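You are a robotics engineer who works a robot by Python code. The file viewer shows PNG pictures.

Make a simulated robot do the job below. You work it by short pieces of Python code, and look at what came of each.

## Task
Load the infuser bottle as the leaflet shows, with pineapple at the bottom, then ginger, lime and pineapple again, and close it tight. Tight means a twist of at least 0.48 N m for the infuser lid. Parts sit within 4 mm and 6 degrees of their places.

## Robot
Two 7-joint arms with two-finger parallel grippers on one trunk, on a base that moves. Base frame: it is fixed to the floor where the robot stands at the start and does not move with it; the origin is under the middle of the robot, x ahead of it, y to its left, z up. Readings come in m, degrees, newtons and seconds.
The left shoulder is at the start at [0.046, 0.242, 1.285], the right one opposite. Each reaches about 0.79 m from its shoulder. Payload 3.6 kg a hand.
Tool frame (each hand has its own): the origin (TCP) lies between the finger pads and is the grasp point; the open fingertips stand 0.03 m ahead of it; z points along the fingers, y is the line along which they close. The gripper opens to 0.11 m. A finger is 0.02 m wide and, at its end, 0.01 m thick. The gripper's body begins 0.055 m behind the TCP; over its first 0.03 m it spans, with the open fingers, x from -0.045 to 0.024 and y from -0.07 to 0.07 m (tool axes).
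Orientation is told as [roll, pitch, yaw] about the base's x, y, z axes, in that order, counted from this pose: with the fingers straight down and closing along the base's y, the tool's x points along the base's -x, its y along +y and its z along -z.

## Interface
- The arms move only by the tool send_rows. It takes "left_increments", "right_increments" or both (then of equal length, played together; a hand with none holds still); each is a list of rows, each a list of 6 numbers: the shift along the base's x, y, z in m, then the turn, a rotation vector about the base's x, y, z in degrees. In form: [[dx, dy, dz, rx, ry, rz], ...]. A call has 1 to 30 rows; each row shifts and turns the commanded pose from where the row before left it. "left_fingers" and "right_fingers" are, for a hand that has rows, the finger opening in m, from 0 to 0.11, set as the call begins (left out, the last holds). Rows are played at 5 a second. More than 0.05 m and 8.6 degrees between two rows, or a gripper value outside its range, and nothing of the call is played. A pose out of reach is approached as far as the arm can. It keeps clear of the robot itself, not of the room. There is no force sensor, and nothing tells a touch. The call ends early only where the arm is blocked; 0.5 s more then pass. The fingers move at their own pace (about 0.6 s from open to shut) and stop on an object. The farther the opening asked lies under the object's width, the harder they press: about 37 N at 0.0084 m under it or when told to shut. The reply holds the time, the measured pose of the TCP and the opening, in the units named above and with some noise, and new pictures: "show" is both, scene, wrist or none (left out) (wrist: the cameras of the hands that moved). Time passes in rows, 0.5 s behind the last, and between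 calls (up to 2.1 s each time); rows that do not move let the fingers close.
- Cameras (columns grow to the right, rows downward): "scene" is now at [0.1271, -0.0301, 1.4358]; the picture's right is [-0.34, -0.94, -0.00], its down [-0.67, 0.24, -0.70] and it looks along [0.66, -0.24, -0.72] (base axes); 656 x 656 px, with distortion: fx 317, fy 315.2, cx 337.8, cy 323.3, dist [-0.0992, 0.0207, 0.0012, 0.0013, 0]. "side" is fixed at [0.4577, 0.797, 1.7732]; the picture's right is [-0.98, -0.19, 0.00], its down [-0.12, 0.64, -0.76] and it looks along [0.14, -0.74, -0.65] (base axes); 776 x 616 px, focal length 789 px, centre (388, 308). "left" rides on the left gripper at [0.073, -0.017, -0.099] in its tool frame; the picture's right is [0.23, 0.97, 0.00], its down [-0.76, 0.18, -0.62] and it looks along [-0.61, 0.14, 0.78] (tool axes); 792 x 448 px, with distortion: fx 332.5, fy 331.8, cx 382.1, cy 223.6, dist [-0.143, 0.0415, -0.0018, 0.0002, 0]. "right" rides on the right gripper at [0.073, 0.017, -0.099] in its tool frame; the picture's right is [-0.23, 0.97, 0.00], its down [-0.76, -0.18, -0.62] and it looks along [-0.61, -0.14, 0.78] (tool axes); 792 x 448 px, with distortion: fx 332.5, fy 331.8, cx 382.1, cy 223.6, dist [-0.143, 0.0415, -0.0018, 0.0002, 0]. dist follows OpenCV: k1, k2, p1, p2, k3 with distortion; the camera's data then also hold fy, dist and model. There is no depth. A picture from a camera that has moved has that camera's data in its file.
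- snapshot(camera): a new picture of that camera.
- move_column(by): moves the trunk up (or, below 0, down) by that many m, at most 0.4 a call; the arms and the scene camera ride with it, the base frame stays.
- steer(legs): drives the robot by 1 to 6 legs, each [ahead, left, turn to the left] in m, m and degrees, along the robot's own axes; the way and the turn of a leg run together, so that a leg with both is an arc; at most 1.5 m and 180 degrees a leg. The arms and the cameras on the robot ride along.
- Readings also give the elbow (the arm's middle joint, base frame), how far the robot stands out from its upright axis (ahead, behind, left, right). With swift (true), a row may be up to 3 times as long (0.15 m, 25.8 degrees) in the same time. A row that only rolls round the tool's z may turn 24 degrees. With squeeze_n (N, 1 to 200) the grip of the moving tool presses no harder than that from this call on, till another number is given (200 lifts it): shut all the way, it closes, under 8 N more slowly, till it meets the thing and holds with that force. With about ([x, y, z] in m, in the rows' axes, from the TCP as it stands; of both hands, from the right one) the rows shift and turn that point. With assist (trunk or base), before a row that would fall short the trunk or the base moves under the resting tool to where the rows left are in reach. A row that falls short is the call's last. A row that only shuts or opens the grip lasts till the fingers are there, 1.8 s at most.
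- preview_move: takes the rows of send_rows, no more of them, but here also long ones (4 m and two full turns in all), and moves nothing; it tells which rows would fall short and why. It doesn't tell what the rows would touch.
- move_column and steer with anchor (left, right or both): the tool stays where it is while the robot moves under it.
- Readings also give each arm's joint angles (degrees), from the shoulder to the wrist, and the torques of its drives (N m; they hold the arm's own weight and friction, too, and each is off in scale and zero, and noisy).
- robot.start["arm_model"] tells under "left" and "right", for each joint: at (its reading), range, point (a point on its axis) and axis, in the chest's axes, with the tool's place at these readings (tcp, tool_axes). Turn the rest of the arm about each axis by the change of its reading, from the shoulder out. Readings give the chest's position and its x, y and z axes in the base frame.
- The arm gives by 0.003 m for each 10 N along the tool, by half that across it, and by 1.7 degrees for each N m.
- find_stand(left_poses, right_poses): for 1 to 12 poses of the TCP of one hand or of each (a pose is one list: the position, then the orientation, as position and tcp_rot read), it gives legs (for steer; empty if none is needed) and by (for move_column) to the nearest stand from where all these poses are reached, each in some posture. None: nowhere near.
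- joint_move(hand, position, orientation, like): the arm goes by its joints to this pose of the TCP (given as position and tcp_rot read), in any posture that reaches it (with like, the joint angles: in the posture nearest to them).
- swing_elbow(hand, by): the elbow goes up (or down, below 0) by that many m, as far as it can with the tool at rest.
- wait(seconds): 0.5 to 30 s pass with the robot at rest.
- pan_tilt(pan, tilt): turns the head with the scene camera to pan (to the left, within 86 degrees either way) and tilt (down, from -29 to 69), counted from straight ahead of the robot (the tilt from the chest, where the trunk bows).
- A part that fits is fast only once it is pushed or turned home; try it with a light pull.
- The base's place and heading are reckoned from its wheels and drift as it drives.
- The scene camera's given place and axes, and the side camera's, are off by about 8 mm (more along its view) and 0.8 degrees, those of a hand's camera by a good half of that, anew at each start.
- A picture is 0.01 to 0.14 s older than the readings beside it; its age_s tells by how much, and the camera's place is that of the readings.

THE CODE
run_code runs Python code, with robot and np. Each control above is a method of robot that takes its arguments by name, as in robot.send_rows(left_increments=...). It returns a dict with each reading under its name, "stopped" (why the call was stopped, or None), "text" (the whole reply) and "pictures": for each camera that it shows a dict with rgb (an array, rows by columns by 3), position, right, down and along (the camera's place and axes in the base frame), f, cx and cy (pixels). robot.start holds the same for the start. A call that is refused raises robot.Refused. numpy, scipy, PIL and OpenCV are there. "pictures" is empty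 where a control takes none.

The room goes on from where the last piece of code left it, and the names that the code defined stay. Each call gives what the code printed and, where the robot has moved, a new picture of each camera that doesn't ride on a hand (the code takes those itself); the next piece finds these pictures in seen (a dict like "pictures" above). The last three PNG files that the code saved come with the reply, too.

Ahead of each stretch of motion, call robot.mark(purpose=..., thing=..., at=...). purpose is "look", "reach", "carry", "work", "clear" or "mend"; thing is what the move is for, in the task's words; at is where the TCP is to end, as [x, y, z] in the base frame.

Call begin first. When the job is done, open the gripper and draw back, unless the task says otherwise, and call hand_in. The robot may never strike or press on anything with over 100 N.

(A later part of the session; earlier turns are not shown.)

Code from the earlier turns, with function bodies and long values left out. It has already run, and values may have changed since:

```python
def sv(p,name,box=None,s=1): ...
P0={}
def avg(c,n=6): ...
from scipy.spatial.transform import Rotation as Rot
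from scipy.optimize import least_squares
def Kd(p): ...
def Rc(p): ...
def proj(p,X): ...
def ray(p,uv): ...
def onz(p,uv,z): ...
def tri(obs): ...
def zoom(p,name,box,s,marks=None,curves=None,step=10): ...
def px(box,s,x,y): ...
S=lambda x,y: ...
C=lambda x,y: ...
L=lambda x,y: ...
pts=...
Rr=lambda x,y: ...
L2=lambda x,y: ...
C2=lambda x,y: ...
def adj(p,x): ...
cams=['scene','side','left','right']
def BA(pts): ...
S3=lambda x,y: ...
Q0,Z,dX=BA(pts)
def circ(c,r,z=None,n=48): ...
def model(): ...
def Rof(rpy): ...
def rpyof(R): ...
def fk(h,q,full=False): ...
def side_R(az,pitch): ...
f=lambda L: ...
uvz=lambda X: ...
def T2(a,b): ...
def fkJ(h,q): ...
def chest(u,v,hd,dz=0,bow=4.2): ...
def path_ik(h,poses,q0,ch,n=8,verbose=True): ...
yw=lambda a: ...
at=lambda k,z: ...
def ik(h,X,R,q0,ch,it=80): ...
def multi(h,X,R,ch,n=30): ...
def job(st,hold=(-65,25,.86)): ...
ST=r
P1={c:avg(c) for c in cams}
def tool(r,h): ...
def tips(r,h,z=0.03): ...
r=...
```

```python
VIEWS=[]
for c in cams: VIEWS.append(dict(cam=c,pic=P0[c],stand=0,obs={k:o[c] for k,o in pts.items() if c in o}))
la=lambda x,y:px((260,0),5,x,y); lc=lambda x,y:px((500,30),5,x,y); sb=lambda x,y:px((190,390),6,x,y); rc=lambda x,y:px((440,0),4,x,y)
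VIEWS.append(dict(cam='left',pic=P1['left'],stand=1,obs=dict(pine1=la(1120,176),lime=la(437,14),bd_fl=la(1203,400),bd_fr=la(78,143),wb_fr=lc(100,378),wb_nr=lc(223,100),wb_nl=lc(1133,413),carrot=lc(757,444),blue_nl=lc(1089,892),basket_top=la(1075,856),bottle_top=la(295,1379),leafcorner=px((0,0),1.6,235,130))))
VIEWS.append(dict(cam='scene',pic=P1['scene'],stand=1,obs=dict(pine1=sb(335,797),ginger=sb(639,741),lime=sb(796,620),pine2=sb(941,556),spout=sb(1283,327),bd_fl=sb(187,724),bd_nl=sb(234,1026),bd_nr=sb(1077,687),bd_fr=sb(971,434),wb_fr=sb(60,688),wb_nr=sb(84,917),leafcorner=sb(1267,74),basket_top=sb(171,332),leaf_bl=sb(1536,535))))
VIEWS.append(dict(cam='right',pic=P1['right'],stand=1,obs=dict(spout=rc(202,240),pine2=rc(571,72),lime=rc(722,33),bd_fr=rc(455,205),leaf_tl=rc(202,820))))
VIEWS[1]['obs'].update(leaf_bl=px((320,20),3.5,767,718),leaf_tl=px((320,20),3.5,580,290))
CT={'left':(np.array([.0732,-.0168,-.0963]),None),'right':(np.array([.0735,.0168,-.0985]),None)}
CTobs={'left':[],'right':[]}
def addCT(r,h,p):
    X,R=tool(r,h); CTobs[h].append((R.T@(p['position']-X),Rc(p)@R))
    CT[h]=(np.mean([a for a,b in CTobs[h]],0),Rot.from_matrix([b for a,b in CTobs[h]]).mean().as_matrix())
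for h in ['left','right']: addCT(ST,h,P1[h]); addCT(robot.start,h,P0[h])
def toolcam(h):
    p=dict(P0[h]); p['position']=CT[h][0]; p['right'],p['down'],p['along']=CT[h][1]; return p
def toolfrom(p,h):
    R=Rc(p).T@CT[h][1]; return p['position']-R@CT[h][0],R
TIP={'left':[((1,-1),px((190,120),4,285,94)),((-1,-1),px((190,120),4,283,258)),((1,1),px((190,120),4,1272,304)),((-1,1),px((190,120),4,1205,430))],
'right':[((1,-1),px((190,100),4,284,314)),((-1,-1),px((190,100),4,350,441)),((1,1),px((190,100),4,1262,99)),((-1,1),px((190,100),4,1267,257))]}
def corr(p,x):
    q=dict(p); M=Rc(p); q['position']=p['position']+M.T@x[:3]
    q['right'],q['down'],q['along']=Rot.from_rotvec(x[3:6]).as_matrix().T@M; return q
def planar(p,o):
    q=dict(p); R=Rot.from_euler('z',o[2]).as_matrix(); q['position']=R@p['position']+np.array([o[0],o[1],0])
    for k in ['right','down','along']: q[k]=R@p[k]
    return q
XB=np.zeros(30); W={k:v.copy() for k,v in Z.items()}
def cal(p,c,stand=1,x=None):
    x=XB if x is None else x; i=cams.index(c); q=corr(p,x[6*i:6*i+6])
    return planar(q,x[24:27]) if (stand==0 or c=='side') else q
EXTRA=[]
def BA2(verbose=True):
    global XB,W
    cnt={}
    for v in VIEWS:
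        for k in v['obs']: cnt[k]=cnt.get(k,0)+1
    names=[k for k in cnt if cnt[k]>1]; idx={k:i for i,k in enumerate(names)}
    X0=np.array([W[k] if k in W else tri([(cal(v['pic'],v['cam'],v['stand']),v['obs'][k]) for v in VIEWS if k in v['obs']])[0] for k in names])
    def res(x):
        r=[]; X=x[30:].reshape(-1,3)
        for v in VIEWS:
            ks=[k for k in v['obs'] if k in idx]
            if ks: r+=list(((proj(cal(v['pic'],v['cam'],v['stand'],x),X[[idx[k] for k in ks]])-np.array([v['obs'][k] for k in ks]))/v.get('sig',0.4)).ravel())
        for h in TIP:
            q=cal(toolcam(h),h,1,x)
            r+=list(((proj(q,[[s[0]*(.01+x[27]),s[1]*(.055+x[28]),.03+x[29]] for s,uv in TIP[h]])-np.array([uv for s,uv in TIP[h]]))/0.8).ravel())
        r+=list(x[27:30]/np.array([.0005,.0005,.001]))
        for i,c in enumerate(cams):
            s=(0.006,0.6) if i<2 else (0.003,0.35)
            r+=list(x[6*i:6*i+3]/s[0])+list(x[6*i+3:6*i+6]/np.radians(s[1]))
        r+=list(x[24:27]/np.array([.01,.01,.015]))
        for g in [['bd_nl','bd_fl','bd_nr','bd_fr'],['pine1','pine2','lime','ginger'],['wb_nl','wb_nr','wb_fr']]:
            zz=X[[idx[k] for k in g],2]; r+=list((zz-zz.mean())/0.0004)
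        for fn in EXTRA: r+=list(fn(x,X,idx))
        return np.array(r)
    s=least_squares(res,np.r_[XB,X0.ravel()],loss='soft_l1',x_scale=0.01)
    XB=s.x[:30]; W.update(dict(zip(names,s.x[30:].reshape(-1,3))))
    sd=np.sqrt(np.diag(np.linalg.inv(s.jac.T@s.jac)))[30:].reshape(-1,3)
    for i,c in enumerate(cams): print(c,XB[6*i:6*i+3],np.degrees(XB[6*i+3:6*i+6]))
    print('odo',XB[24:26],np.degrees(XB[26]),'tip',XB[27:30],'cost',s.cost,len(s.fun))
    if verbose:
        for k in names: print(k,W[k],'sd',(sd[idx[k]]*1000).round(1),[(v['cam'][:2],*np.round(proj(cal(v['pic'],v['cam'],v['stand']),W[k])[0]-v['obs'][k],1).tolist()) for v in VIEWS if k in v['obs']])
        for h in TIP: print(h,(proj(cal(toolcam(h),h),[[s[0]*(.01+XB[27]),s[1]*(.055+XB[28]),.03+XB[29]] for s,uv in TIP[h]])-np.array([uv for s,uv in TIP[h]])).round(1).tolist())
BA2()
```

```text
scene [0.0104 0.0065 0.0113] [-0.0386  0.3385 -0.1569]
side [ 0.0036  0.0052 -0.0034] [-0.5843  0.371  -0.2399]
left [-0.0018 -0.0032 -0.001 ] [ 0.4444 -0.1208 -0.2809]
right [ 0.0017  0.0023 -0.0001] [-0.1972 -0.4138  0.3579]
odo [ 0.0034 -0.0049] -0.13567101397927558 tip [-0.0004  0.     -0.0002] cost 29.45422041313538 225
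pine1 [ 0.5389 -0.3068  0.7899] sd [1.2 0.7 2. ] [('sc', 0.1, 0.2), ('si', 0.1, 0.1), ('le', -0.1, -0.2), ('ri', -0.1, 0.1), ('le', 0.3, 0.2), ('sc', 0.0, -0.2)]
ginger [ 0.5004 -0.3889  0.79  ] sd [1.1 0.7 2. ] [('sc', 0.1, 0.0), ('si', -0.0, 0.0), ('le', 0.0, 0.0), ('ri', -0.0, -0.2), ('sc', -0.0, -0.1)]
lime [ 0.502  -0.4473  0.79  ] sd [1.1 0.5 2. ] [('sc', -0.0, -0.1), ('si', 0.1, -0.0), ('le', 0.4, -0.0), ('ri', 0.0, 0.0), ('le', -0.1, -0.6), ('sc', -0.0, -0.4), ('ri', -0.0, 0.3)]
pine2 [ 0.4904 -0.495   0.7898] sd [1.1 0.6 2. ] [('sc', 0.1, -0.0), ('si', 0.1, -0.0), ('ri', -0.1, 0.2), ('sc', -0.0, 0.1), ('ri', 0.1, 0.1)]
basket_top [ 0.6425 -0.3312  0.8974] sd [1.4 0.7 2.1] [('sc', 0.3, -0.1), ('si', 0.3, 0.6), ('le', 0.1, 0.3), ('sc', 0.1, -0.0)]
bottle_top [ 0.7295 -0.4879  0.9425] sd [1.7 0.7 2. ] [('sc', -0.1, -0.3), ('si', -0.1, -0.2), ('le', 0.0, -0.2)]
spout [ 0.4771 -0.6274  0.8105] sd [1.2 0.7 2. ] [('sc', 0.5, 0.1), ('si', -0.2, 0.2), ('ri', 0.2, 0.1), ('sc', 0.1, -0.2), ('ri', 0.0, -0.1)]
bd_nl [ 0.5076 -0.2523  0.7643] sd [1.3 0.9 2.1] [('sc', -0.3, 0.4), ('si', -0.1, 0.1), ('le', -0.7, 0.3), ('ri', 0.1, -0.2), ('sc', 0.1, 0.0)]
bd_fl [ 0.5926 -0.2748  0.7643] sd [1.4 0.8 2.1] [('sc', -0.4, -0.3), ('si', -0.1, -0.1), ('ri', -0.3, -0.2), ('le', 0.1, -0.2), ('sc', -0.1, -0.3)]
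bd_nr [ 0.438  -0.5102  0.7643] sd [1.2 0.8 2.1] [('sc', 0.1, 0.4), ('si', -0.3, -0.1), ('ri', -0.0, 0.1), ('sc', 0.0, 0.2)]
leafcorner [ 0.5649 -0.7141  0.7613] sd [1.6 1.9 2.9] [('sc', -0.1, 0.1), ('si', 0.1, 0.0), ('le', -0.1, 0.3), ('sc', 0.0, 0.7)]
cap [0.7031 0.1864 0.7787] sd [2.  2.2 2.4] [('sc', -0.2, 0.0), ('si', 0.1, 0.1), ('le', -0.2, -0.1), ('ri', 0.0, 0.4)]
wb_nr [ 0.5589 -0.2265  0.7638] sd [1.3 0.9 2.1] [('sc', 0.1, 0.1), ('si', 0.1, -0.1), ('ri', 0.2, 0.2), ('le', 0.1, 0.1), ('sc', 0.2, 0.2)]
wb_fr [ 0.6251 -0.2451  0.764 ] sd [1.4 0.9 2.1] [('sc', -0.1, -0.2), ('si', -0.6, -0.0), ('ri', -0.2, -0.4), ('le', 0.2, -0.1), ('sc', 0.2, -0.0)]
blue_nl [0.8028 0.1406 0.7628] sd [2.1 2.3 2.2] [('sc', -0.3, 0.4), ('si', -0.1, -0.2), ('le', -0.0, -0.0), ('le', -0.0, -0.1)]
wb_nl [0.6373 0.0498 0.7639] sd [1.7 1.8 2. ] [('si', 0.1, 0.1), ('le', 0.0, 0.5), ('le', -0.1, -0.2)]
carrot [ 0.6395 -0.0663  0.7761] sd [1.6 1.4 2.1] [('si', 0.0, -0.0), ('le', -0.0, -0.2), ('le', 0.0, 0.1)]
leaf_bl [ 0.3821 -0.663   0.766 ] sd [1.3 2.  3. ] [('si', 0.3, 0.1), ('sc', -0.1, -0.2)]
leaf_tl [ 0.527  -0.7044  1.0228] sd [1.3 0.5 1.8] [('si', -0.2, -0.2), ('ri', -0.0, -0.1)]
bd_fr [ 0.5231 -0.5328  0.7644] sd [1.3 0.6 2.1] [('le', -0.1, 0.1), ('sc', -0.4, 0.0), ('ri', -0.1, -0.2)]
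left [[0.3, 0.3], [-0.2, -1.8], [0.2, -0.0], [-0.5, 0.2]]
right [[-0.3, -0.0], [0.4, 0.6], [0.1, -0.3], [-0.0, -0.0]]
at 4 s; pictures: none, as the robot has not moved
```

```python
from scipy.interpolate import PchipInterpolator
def pose(h):
    p=robot.snapshot(camera=h)['pictures'][h]; return toolfrom(p,h)
def plan(start,wps,vmax=0.035,wmax=7.5,n=None,ease=True):
    """wps: list of (X,R or None); smooth path through them; returns rows"""
    Xs=[np.array(start[0],float)];Rs=[start[1]]
    for X,R in wps: Xs.append(np.array(X,float)); Rs.append(Rs[-1] if R is None else R)
    Xs=np.array(Xs); rv=np.array([Rot.from_matrix(R@Rs[0].T).as_rotvec() for R in Rs])
    d=np.maximum(np.linalg.norm(np.diff(Xs,axis=0),axis=1)/vmax,np.degrees(np.linalg.norm(np.diff(rv,axis=0),axis=1))/wmax)+1e-6
    s=np.r_[0,np.cumsum(d)]
    f=PchipInterpolator(s,np.c_[Xs,rv]) if len(s)>2 else (lambda t:np.array([np.interp(t,s,c) for c in np.c_[Xs,rv].T]).T)
    ss=np.linspace(0,s[-1],400); F=f(ss); dF=np.diff(F,axis=0)
    L_=np.r_[0,np.cumsum(np.maximum(np.linalg.norm(dF[:,:3],axis=1)/vmax,np.degrees(np.linalg.norm(dF[:,3:],axis=1))/wmax)+1e-9)]
    if n is None: n=int(np.ceil(L_[-1]+(2 if ease else 0)))
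    w=np.ones(n)
    if ease and n>=4: w[0]=w[-1]=.35; w[1]=w[-2]=.75
    elif ease and n==3: w[0]=w[-1]=.6
    F=f(np.interp(np.r_[0,np.cumsum(w)]/w.sum()*L_[-1],L_,ss))
    rows=[]
    for a,b in zip(F[:-1],F[1:]):
        rows.append([float(v) for v in np.r_[b[:3]-a[:3],np.degrees((Rot.from_rotvec(b[3:])*Rot.from_rotvec(a[3:]).inv()).as_rotvec())]])
    return rows
def brief(r,hs=('left','right')):
    print('t',r['clock'],'stopped',r['stopped'],'chest',r['chest position'])
    for h in hs:
        X,R=pose(h); print(h,'pos',X,'rpy',rpyof(R).round(2),'read',r[h+'_position'],r[h+'_tcp_rot'],'open',r[h+'_opening'],'\n   q',r[h+'_joint angles'],'tq',r[h+'_joint torques'],'elbow',uvz(np.array(r[h+'_elbow'])).round(3))
def send(**kw):
    global LAST
    r=robot.send_rows(**kw); LAST=r; brief(r,[h for h in ('left','right') if h+'_increments' in kw]); return r
aw=lambda k,z:np.array([W[k][0],W[k][1],z])
b=W['basket_top']
cs=[circ(b,.0245),circ(b,.0208),circ(b,.030,b[2]-.012),circ(b,.030,b[2]-.016),circ(b,.0245,.761)]
q=cal(P1['left'],'left'); zoom(q,'a.png',(420,90,520,210),10,curves=[proj(q,c) for c in cs])
q=cal(P1['side'],'side'); zoom(q,'b.png',(370,235,425,325),13,curves=[proj(q,c) for c in cs])
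b=W['bottle_top']; cs=[circ(b,.030),circ(b,.0275),circ(b,.0355,.761),circ(b,.0355,.775)]
q=cal(P1['left'],'left'); zoom(q,'c.png',(275,150,375,305),8,curves=[proj(q,c) for c in cs])
rows=plan(pose('left'),[(aw('basket_top',.96),yw(-25)),(aw('basket_top',.915),None),(aw('basket_top',1.0),None),(aw('bottle_top',1.115),yw(-35)),(aw('bottle_top',.97),None)],vmax=.04)
print(len(rows),robot.preview_move(left_increments=rows)['text'])
```

```text
19 every row is in reach
at 4 s; pictures: scene, side, a.png, b.png, c.png
```

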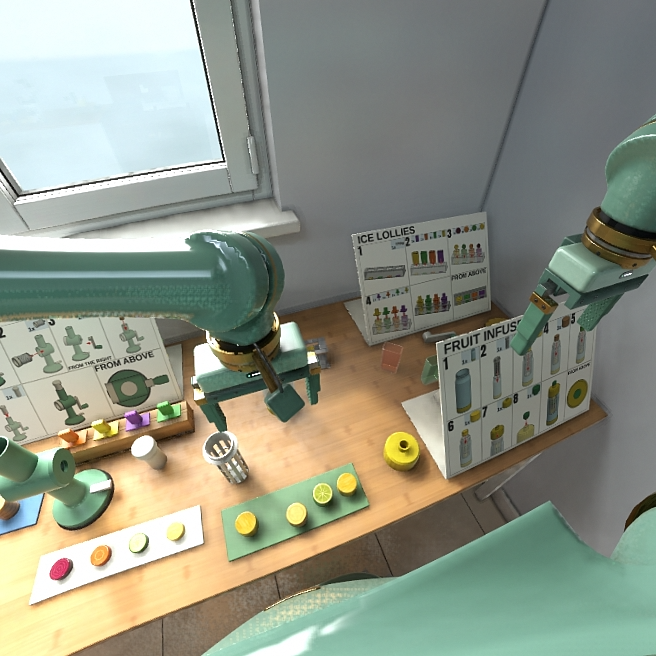

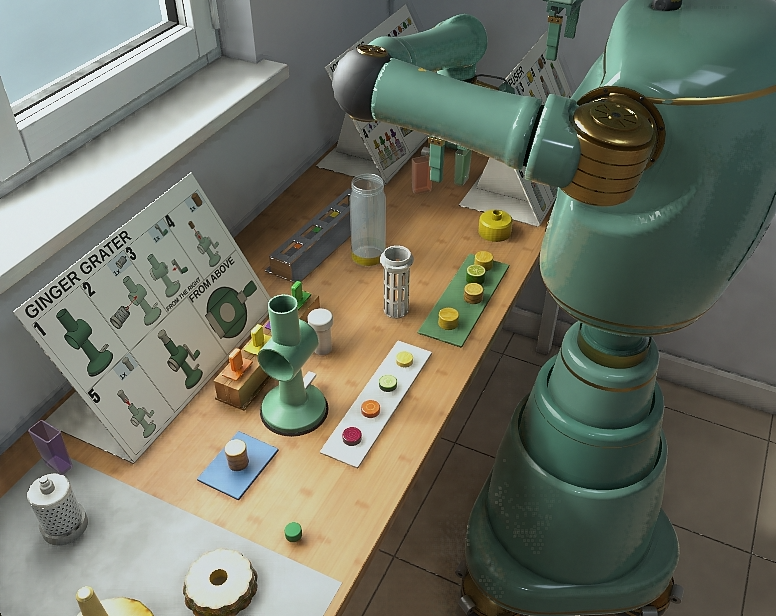

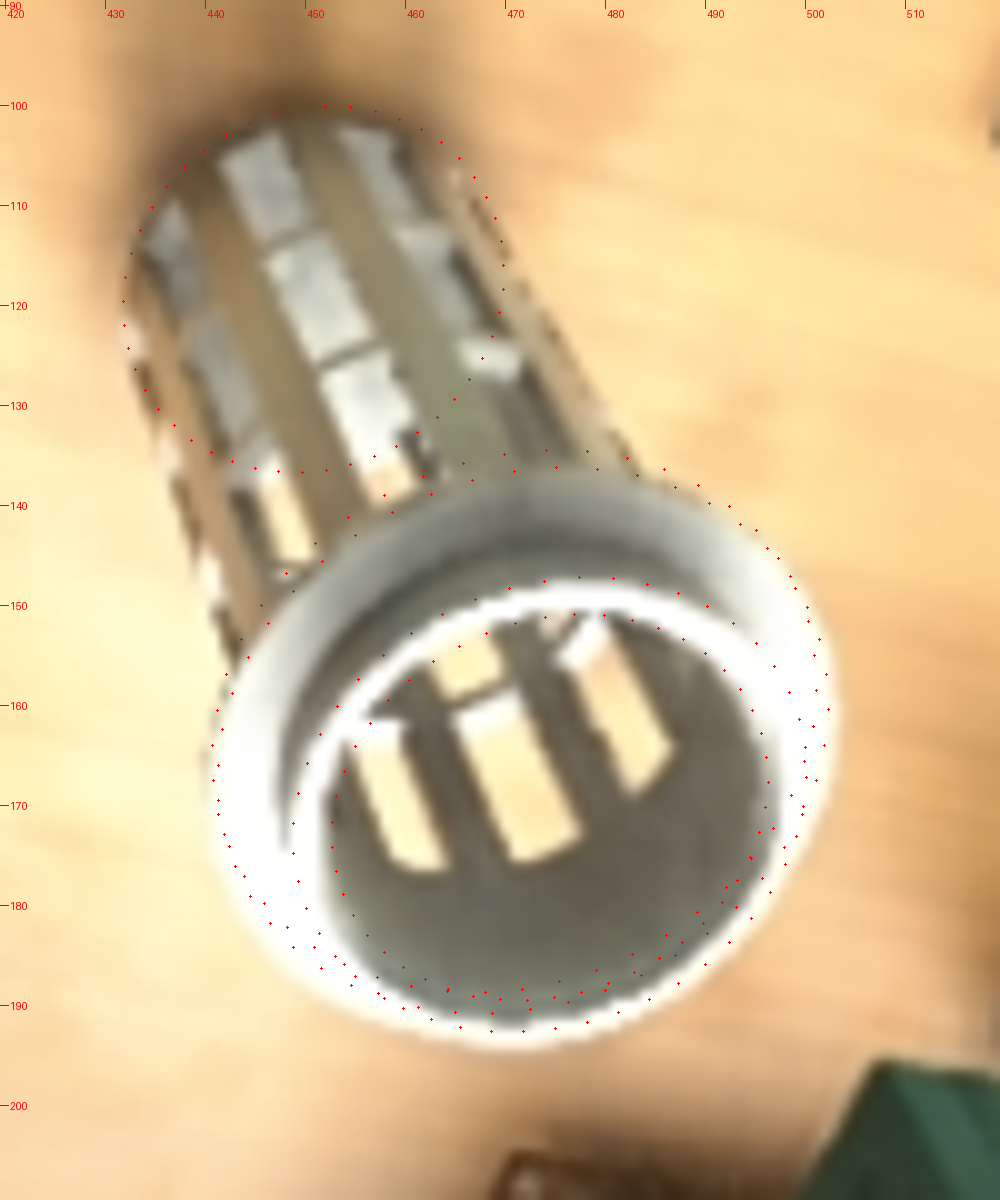

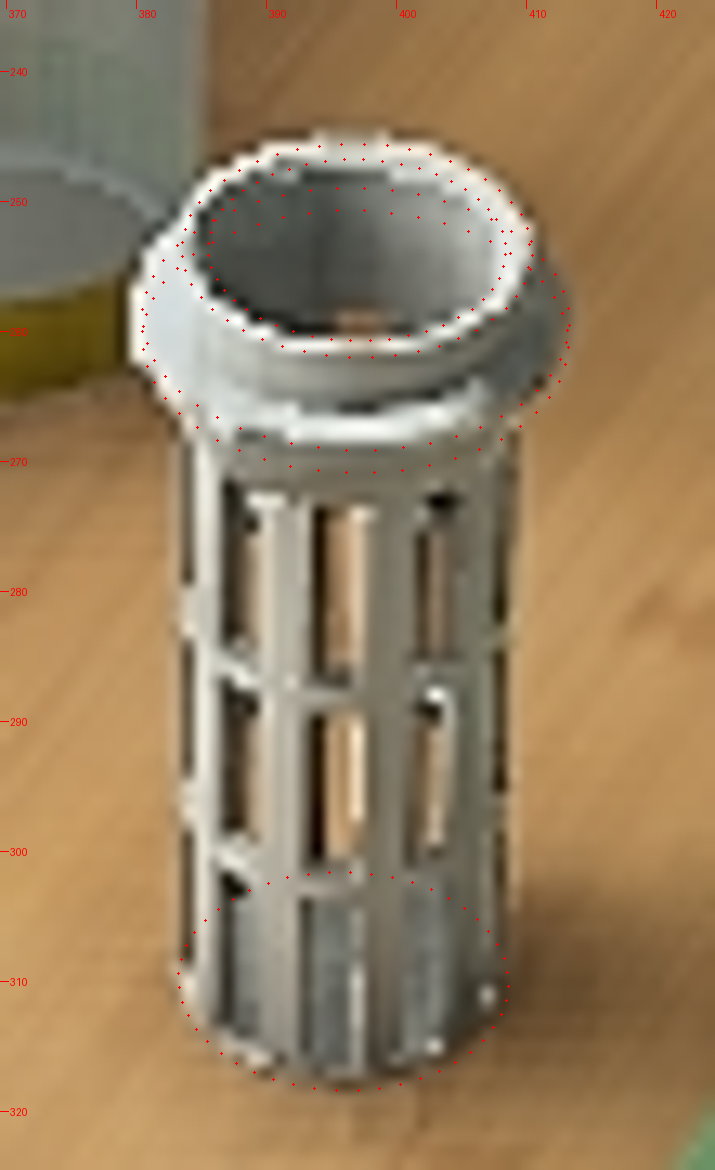

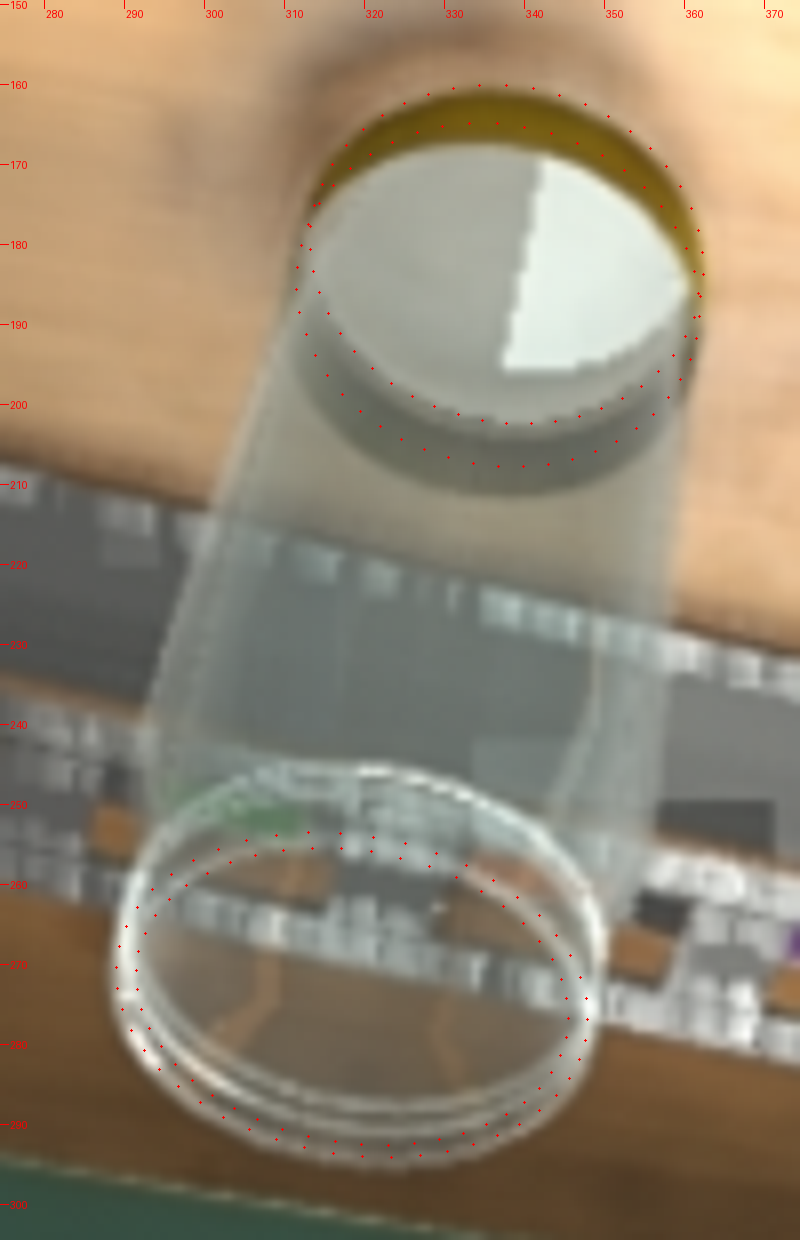

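```python
robot.mark(purpose='reach',thing='infuser basket',at=[float(v) for v in aw('basket_top',.919)])
rows=plan(pose('left'),[(aw('basket_top',1.0)+np.array([-.012,-.012,0]),yw(-23)),(aw('basket_top',.955),yw(-25))])
r=send(left_increments=rows,left_fingers=0.074)
P2={c:avg(c) for c in ['left','scene','side']}; addCT(r,'left',P2['left']); R2=r
b=W['basket_top']; cs=[circ(b,.0245),circ(b,.0215),circ(b,.0305,b[2]-.012)]
b=W['bottle_top']; cs+=[circ(b,.030),circ(b,.0275),circ(b,.0355,.761)]
q=cal(P2['left'],'left'); zoom(q,'a.png',(0,0,792,448),2,curves=[proj(q,c) for c in cs],marks=proj(q,[W[k] for k in ['bd_fl','bd_fr','wb_fr','wb_nr','wb_nl','carrot','leafcorner','blue_nl']]),step=50)
zoom(q,'b.png',(280,40,480,240),7,curves=[proj(q,c) for c in cs])
```

```text
t 6.0 stopped None chest [0.263, -0.2987, 1.2871]
left pos [ 0.6419 -0.3314  0.9557] rpy [  0.01   0.2  -25.04] read [0.6428, -0.3311, 0.9547] [0.2, 0.1, -25.0] open 0.0741 
   q [83.8, 24.5, -103.6, 104.1, 102.6, -89.8, 100.3] tq [13.83, 1.7, 4.37, 0.72, -0.11, 0.06, 0.19] elbow [0.647 0.12  1.225]
at 6 s; pictures: scene, side, a.png, b.png
```

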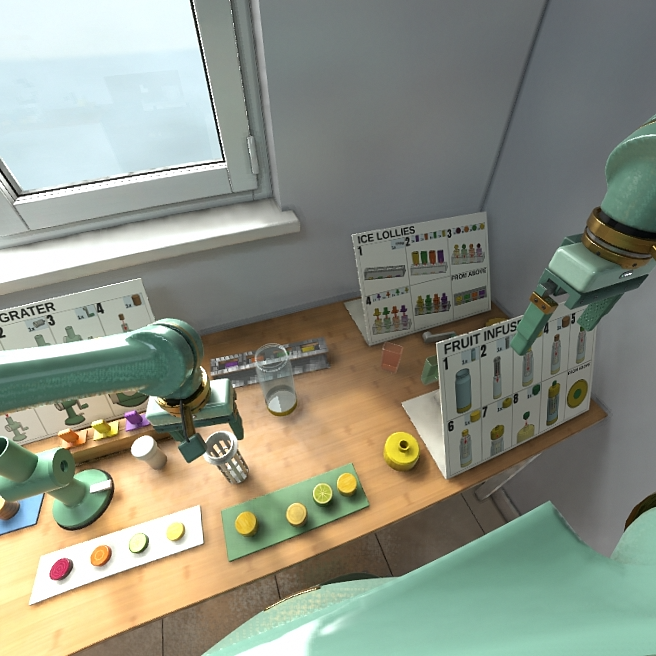

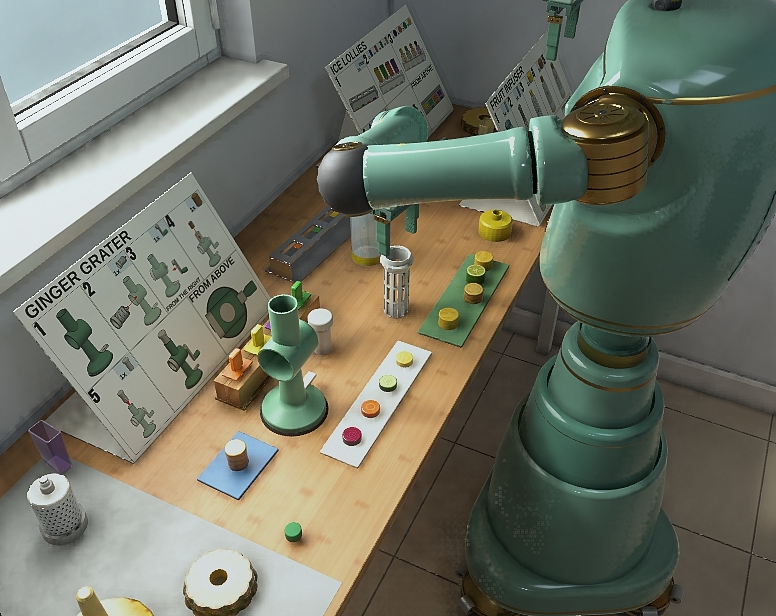

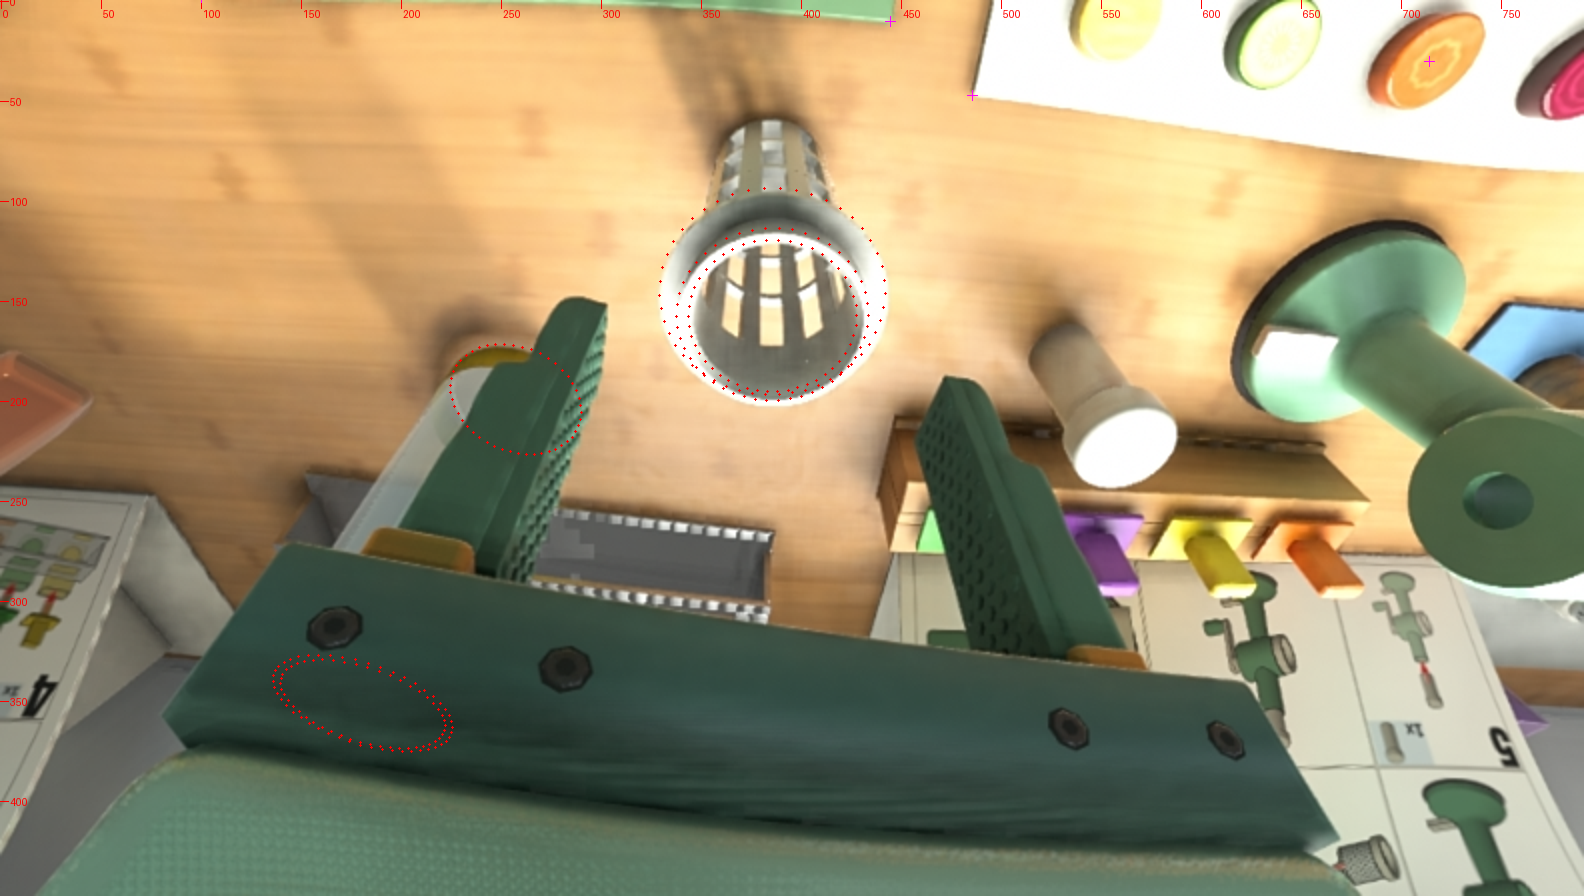

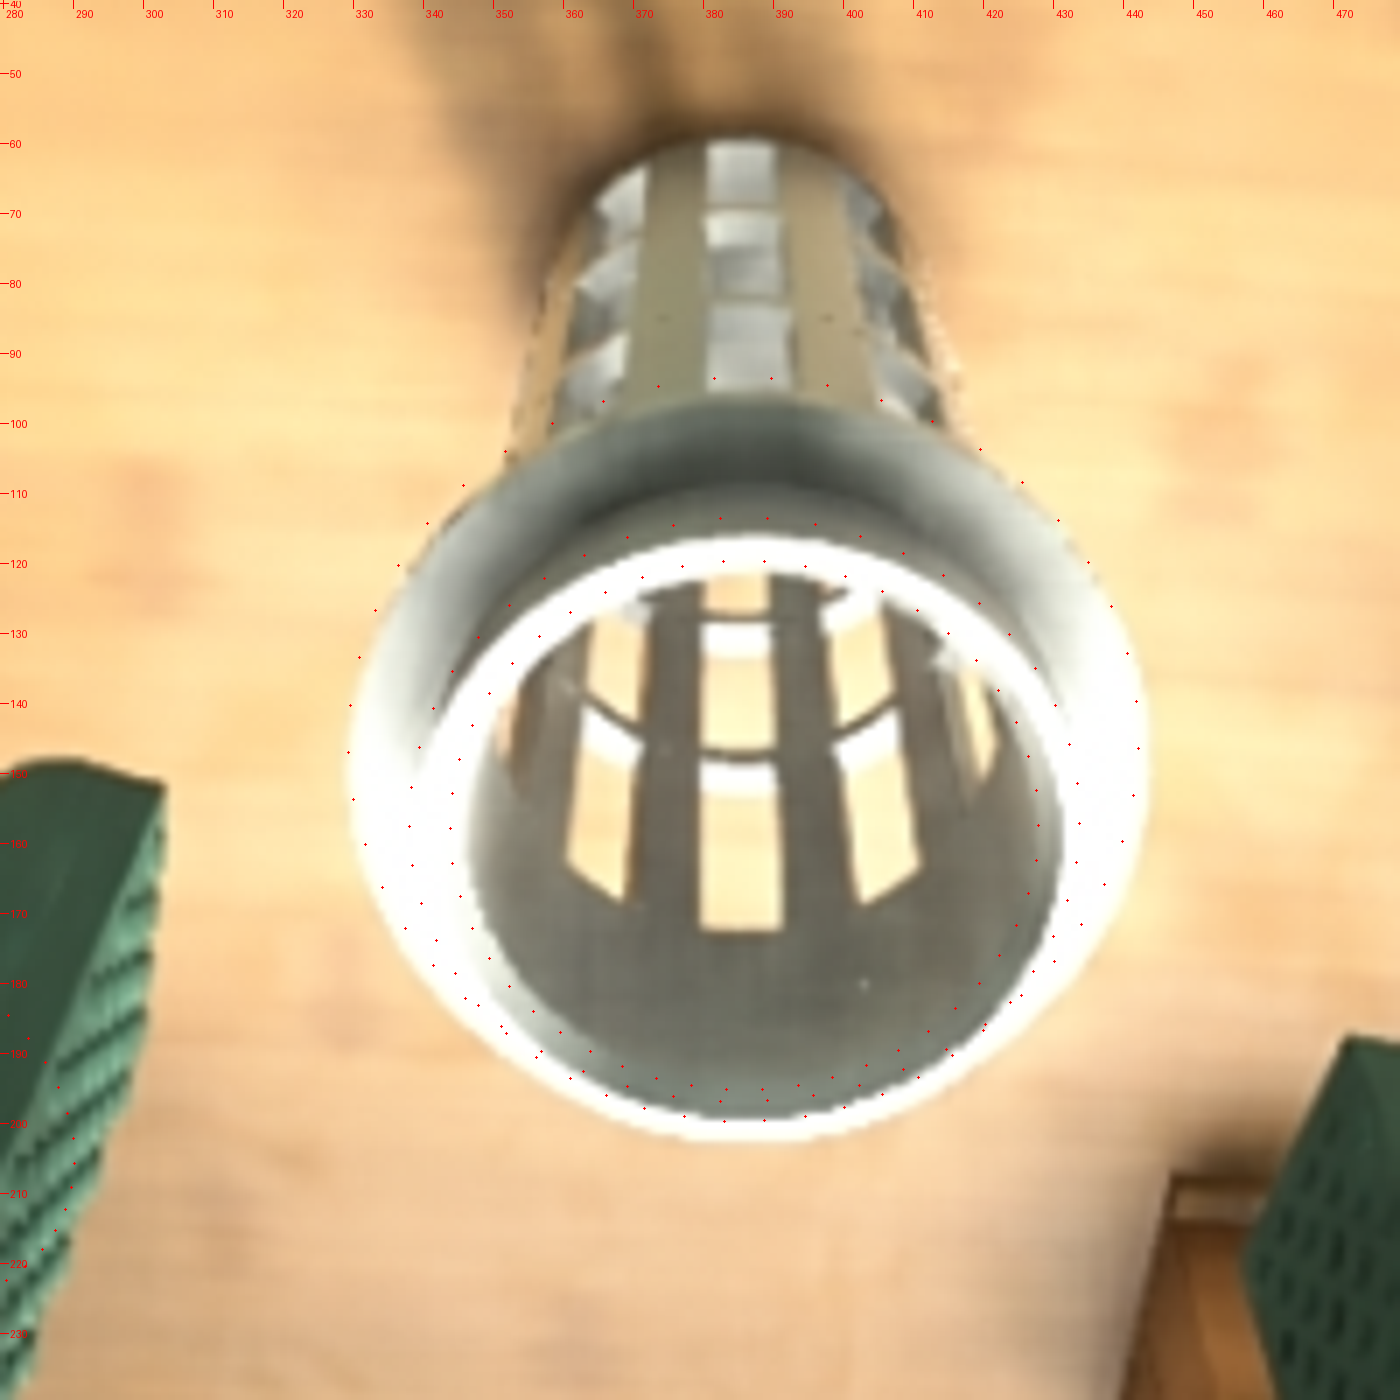

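```python
from scipy.ndimage import map_coordinates, gaussian_filter
def edges(q,c,r,pol=0,rng_=4,n=90,ang=None,ch=None,sm=0.6):
    """edge points near the horizontal circle (c,r); pol +1: brighter outside"""
    im=q['rgb'].astype(float); im=np.stack([gaussian_filter(im[...,i],sm) for i in range(3)],-1)
    t=np.linspace(0,2*np.pi,n,endpoint=False)
    if ang is not None: t=np.radians(np.linspace(ang[0],ang[1],n))
    d=np.stack([np.cos(t),np.sin(t),0*t],1); tg=np.stack([-np.sin(t),np.cos(t),0*t],1); c=np.array(c,float)
    p0=proj(q,c+r*d); T=proj(q,c+r*d+1e-4*tg)-p0; N=np.stack([T[:,1],-T[:,0]],1); N/=np.linalg.norm(N,axis=1)[:,None]
    N*=np.sign(((proj(q,c+(r+1e-4)*d)-p0)*N).sum(1))[:,None]
    s=np.arange(-rng_,rng_+.01,.1); out=[]
    for a,nn in zip(p0,N):
        P=a+s[:,None]*nn
        if P.min()<1 or P[:,0].max()>im.shape[1]-2 or P[:,1].max()>im.shape[0]-2: continue
        pr=np.stack([map_coordinates(im[...,i],[P[:,1],P[:,0]],order=3,prefilter=False) for i in range(3)],1); g=np.gradient(pr,axis=0)*10
        g=np.linalg.norm(g,axis=1) if pol==0 else pol*(g@np.array(ch if ch is not None else [1/3]*3))
        i=g.argmax()
        if 0<i<len(s)-1 and g[i]>3: out.append(P[i])
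    return np.array(out)
def cfit(q,E,z,r=None):
    P=np.array([onz(q,e,z) for e in E])[:,:2]; c0=P.mean(0); r0=np.linalg.norm(P-c0,axis=1).mean()
    A=np.c_[2*P,np.ones(len(P))]; s=np.linalg.lstsq(A,(P**2).sum(1),rcond=None)[0]; c0=s[:2]; r0=np.sqrt(s[2]+c0@c0)
    f=(lambda x:np.linalg.norm(P-x[:2],axis=1)-x[2]) if r is None else (lambda x:np.r_[np.linalg.norm(P-x[:2],axis=1)-r,x[2]-r])
    s=least_squares(f,np.r_[c0,r0],loss='soft_l1',f_scale=3e-4,x_scale=1e-3); s=least_squares(f,s.x,loss='cauchy',f_scale=2e-4,x_scale=1e-3)
    c=np.array([s.x[0],s.x[1],z]); return c,s.x[2],np.median(abs(s.fun)),proj(q,c)[0]
def cmeas(q,c,r,pol=0,rng_=4,fix=False,**kw):
    c=np.array(c,float)
    for k in (rng_,min(rng_,2)):
        E=edges(q,c,r,pol,k,**kw); c,r,e,uv=cfit(q,E,c[2],r if fix else None)
    print('  c',c,'r %.4f'%r,'res %.2f mm'%(e*1e3),'n',len(E),'uv',uv.round(2)); return c,r,uv,E
b=W['basket_top']
q2=cal(P2['left'],'left'); m2=cmeas(q2,b+[.001,0,0],.0215,1,4)
q1=cal(P1['left'],'left'); m1=cmeas(q1,b,.0215,1,3)
qs=cal(P1['side'],'side'); ms=cmeas(qs,b,.0215,1,1.5)
qc=cal(P1['scene'],'scene'); mc=cmeas(qc,b,.0215,1,1.5)
qc0=cal(P0['scene'],'scene',0); mc0=cmeas(qc0,b,.0215,1,1.5)
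zoom(q2,'a.png',(420,0,792,120),4); qc=cal(P2['scene'],'scene'); b=W['bottle_top']
zoom(qc,'b.png',(240,330,320,430),10,curves=[proj(qc,c) for c in [circ(b,.030),circ(b,.0355,.762)]])
zoom(P2['side'],'c.png',(360,195,440,275),12,marks=proj(cal(P2['side'],'side'),tips(R2,'left')))
```

```text
c [ 0.6446 -0.3309  0.8974] r 0.0224 res 0.11 mm n 74 uv [387.16 163.46]
  c [ 0.6437 -0.3313  0.8974] r 0.0222 res 0.17 mm n 88 uv [474.31 172.06]
  c [ 0.6443 -0.3311  0.8974] r 0.0211 res 0.30 mm n 90 uv [395.97 253.62]
  c [ 0.644  -0.3312  0.8974] r 0.0217 res 0.21 mm n 81 uv [217.73 444.13]
  c [ 0.6429 -0.3309  0.8974] r 0.0200 res 0.30 mm n 86 uv [373.4  303.36]
at 6 s; pictures: a.png, b.png, c.png
```

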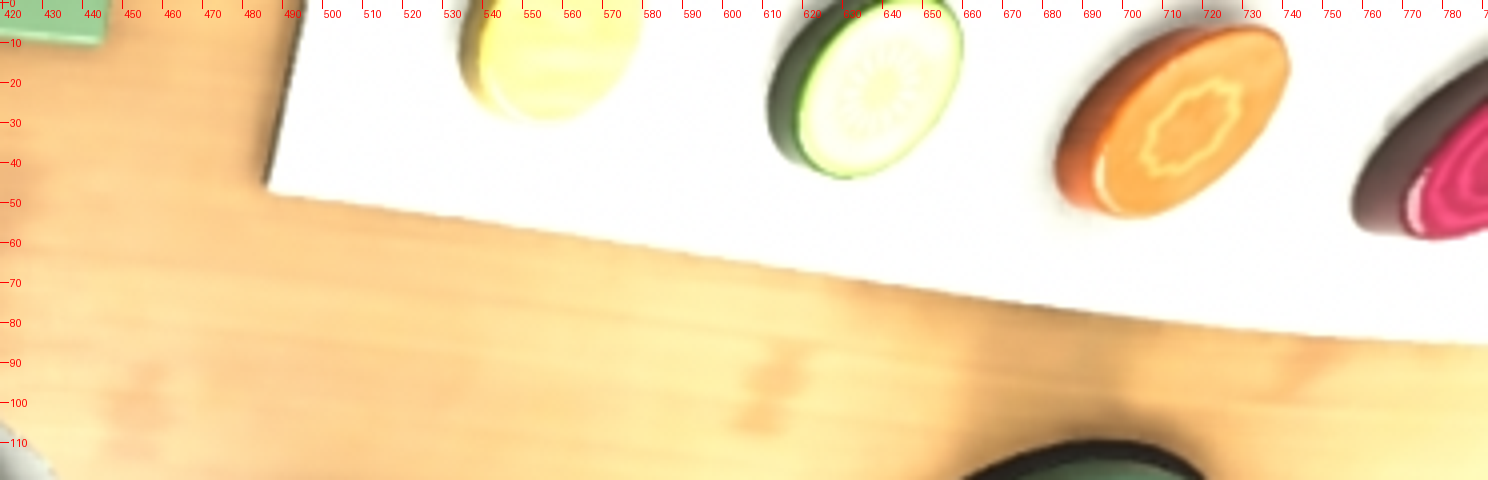

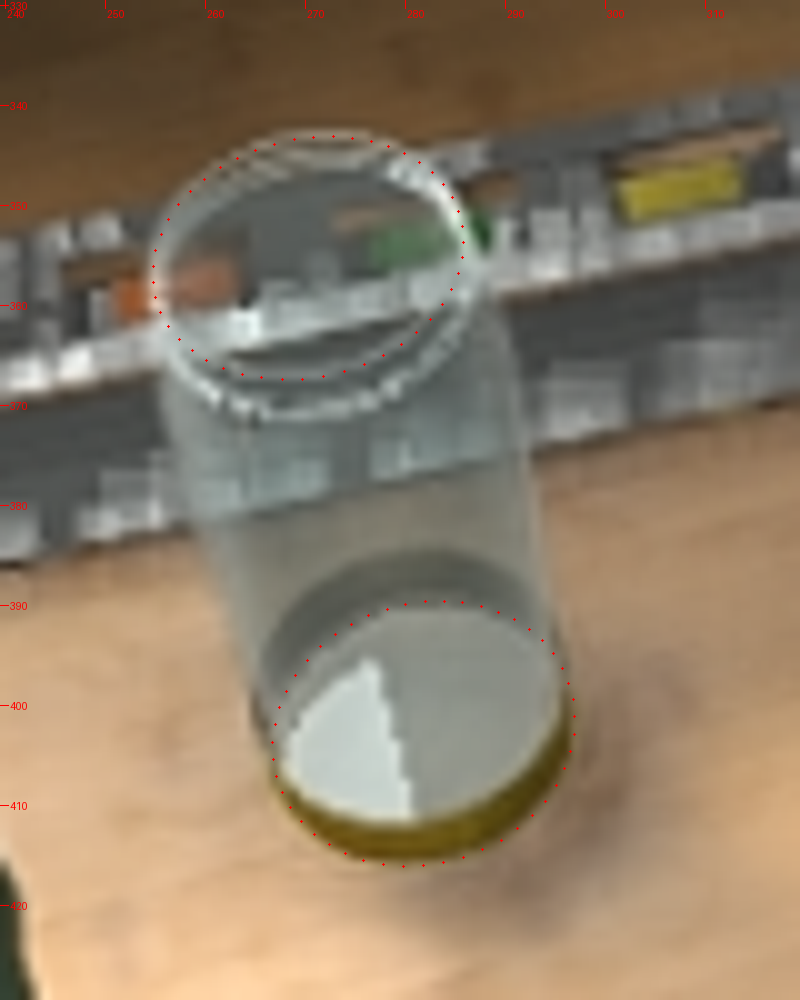

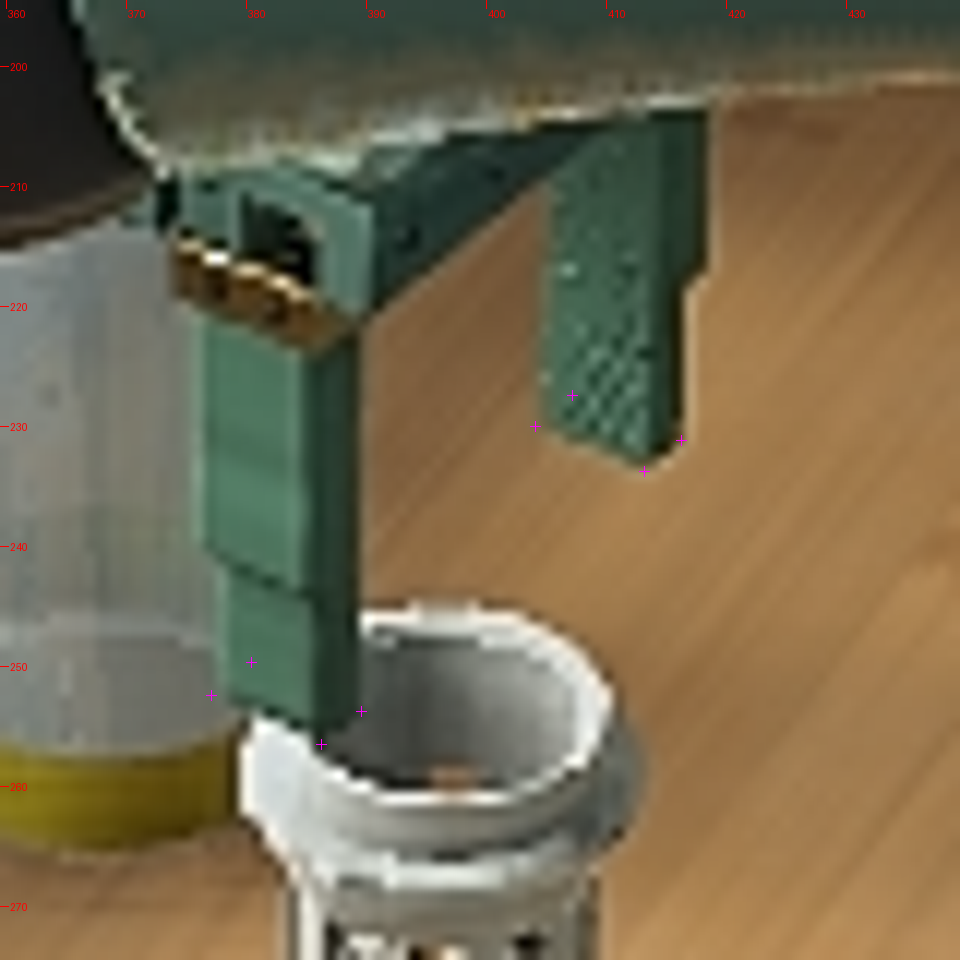

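```python
VIEWS[0]['obs']['basket_top']=mc0[2]; VIEWS[1]['obs']['basket_top']=ms[2]; VIEWS[4]['obs']['basket_top']=m1[2]; VIEWS[5]['obs']['basket_top']=mc[2]
VIEWS[4]['obs']['pine1']=cmeas(q1,W['pine1'],.0175,0,2)[2]
VIEWS[4]['obs']['bottle_top']=VIEWS[4]['obs']['bottle_top']+np.array([0,.6])
z4=lambda x,y:px((420,0),4,x,y)
VIEWS.append(dict(cam='left',pic=P2['left'],stand=1,obs=dict(basket_top=m2[2],bd_fl=z4(103,44),wb_fr=z4(266,191),carrot=z4(1191,128))))
# fingertip corners seen by the side camera
SIDETIP=[]
def tippt(p,h,op,sx,sy,d=0):
    X,R=toolfrom(p,h); return X+R@np.array([sx*.0098,sy*(op/2+d),.03])
SIDETIP+=[(tippt(P2['left'],'left',.0741,1,-1),px((360,195),12,648,463)),(tippt(P2['left'],'left',.0741,-1,-1),px((360,195),12,543,428))]
EXTRA[:]=[lambda x,X,idx:((proj(cal(P1['side'],'side',1,x),[a for a,b in SIDETIP])-np.array([b for a,b in SIDETIP]))/0.5).ravel()]
BA2(False)
for k in ['basket_top','bottle_top','pine1','pine2','spout','bd_fl']: print(k,W[k],[(v['cam'][:2],*np.round(proj(cal(v['pic'],v['cam'],v['stand']),W[k])[0]-v['obs'][k],1).tolist()) for v in VIEWS if k in v['obs']])
q2=cal(P2['left'],'left'); b=W['basket_top']
print(cmeas(q2,b,.0247,-1,2,ang=(110,200))[1])
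d=q2['position'][:2]-b[:2]; d/=np.linalg.norm(d)
for dz in [0,.008,.010,.012,.014]: print(dz,proj(q2,[*(b[:2]+.0247*d),b[2]-dz]))
```

```text
c [ 0.5397 -0.3068  0.7899] r 0.0185 res 0.12 mm n 90 uv [483.7   35.61]
scene [0.0102 0.0071 0.0108] [ 0.0648  0.2879 -0.1217]
side [ 0.006   0.0053 -0.0052] [-0.5705  0.2353 -0.1059]
left [-0.0018 -0.0037 -0.0012] [ 0.2388 -0.0553 -0.2829]
right [ 0.0015  0.002  -0.0003] [-0.3055 -0.3416  0.4061]
odo [ 0.0033 -0.0049] -0.13124266147366712 tip [-0.0004  0.0002 -0.0001] cost 33.78394955766095 237
basket_top [ 0.6447 -0.3307  0.8974] [('sc', -0.0, -0.1), ('si', 0.2, 0.2), ('le', 0.0, 0.3), ('sc', 0.1, 0.1), ('le', -0.0, -0.0)]
bottle_top [ 0.7302 -0.4875  0.9436] [('sc', -0.0, -0.4), ('si', -0.2, -0.3), ('le', 0.0, -0.3)]
pine1 [ 0.5402 -0.3063  0.7899] [('sc', 0.1, 0.1), ('si', -0.1, 0.2), ('le', -0.1, -0.0), ('ri', -0.1, 0.1), ('le', 0.2, -0.2), ('sc', -0.1, -0.4)]
pine2 [ 0.4913 -0.4946  0.7898] [('sc', 0.2, 0.0), ('si', 0.1, -0.0), ('ri', -0.1, 0.2), ('sc', -0.0, 0.1), ('ri', 0.1, 0.1)]
spout [ 0.4779 -0.6271  0.8104] [('sc', 0.6, 0.1), ('si', -0.1, 0.2), ('ri', 0.3, 0.1), ('sc', 0.2, -0.2), ('ri', 0.0, -0.1)]
bd_fl [ 0.5935 -0.2742  0.7645] [('sc', -0.3, -0.2), ('si', 0.0, -0.0), ('ri', -0.3, -0.4), ('le', 0.2, -0.3), ('sc', -0.1, -0.2), ('le', -0.0, 0.1)]
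  c [ 0.6442 -0.3308  0.8974] r 0.0248 res 0.04 mm n 90 uv [386.82 162.68]
0.02483626811930612
0 [[386.0317 117.2018]]
0.008 [[385.8936 111.5022]]
0.01 [[385.8608 110.1498]]
0.012 [[385.8286 108.8247]]
0.014 [[385.797 107.526]]
at 6 s; pictures: none, as the robot has not moved
```

```python
Z6=[0.]*6
rows=plan(pose('left'),[(np.array([.6445,-.3307,.9175]),yw(-25))],n=4)
r=send(left_increments=rows)
r=send(left_increments=[Z6],left_fingers=0.0,squeeze_n=20)
P3={c:avg(c,3) for c in ['left','side']}; addCT(r,'left',P3['left'])
q=cal(P3['left'],'left'); b=W['basket_top']
m3=cmeas(q,b,.0224,1,4,ang=(80,230))
zoom(q,'a.png',(270,50,500,280),5,curves=[proj(q,circ(b,.0224)),proj(q,circ(b,.0245,.762))])
zoom(P3['side'],'b.png',(360,205,440,325),8)
```

```text
t 7.2 stopped None chest [0.2631, -0.2987, 1.2866]
left pos [ 0.6442 -0.3299  0.9179] rpy [ -0.04  -0.18 -24.99] read [0.6451, -0.33, 0.917] [0.0, -0.3, -24.7] open 0.0741 
   q [78.2, 24.0, -103.3, 100.2, 96.7, -87.6, 97.9] tq [12.75, 1.3, 4.41, 0.74, -0.14, 0.16, 0.1] elbow [0.642 0.117 1.197]
t 8.1 stopped None chest [0.2631, -0.2988, 1.2866]
left pos [ 0.6444 -0.3301  0.9179] rpy [ -0.04  -0.13 -24.97] read [0.6453, -0.3302, 0.9171] [0.0, -0.3, -24.7] open 0.0596 
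   q [78.2, 23.9, -103.3, 100.1, 96.8, -87.6, 97.8] tq [13.22, 1.78, 3.95, 0.94, -0.15, 0.07, 0.13] elbow [0.641 0.12  1.199]
  c [ 0.6444 -0.3292  0.8974] r 0.0222 res 0.08 mm n 87 uv [388.05 200.05]
at 8 s; pictures: scene, side, a.png, b.png
```

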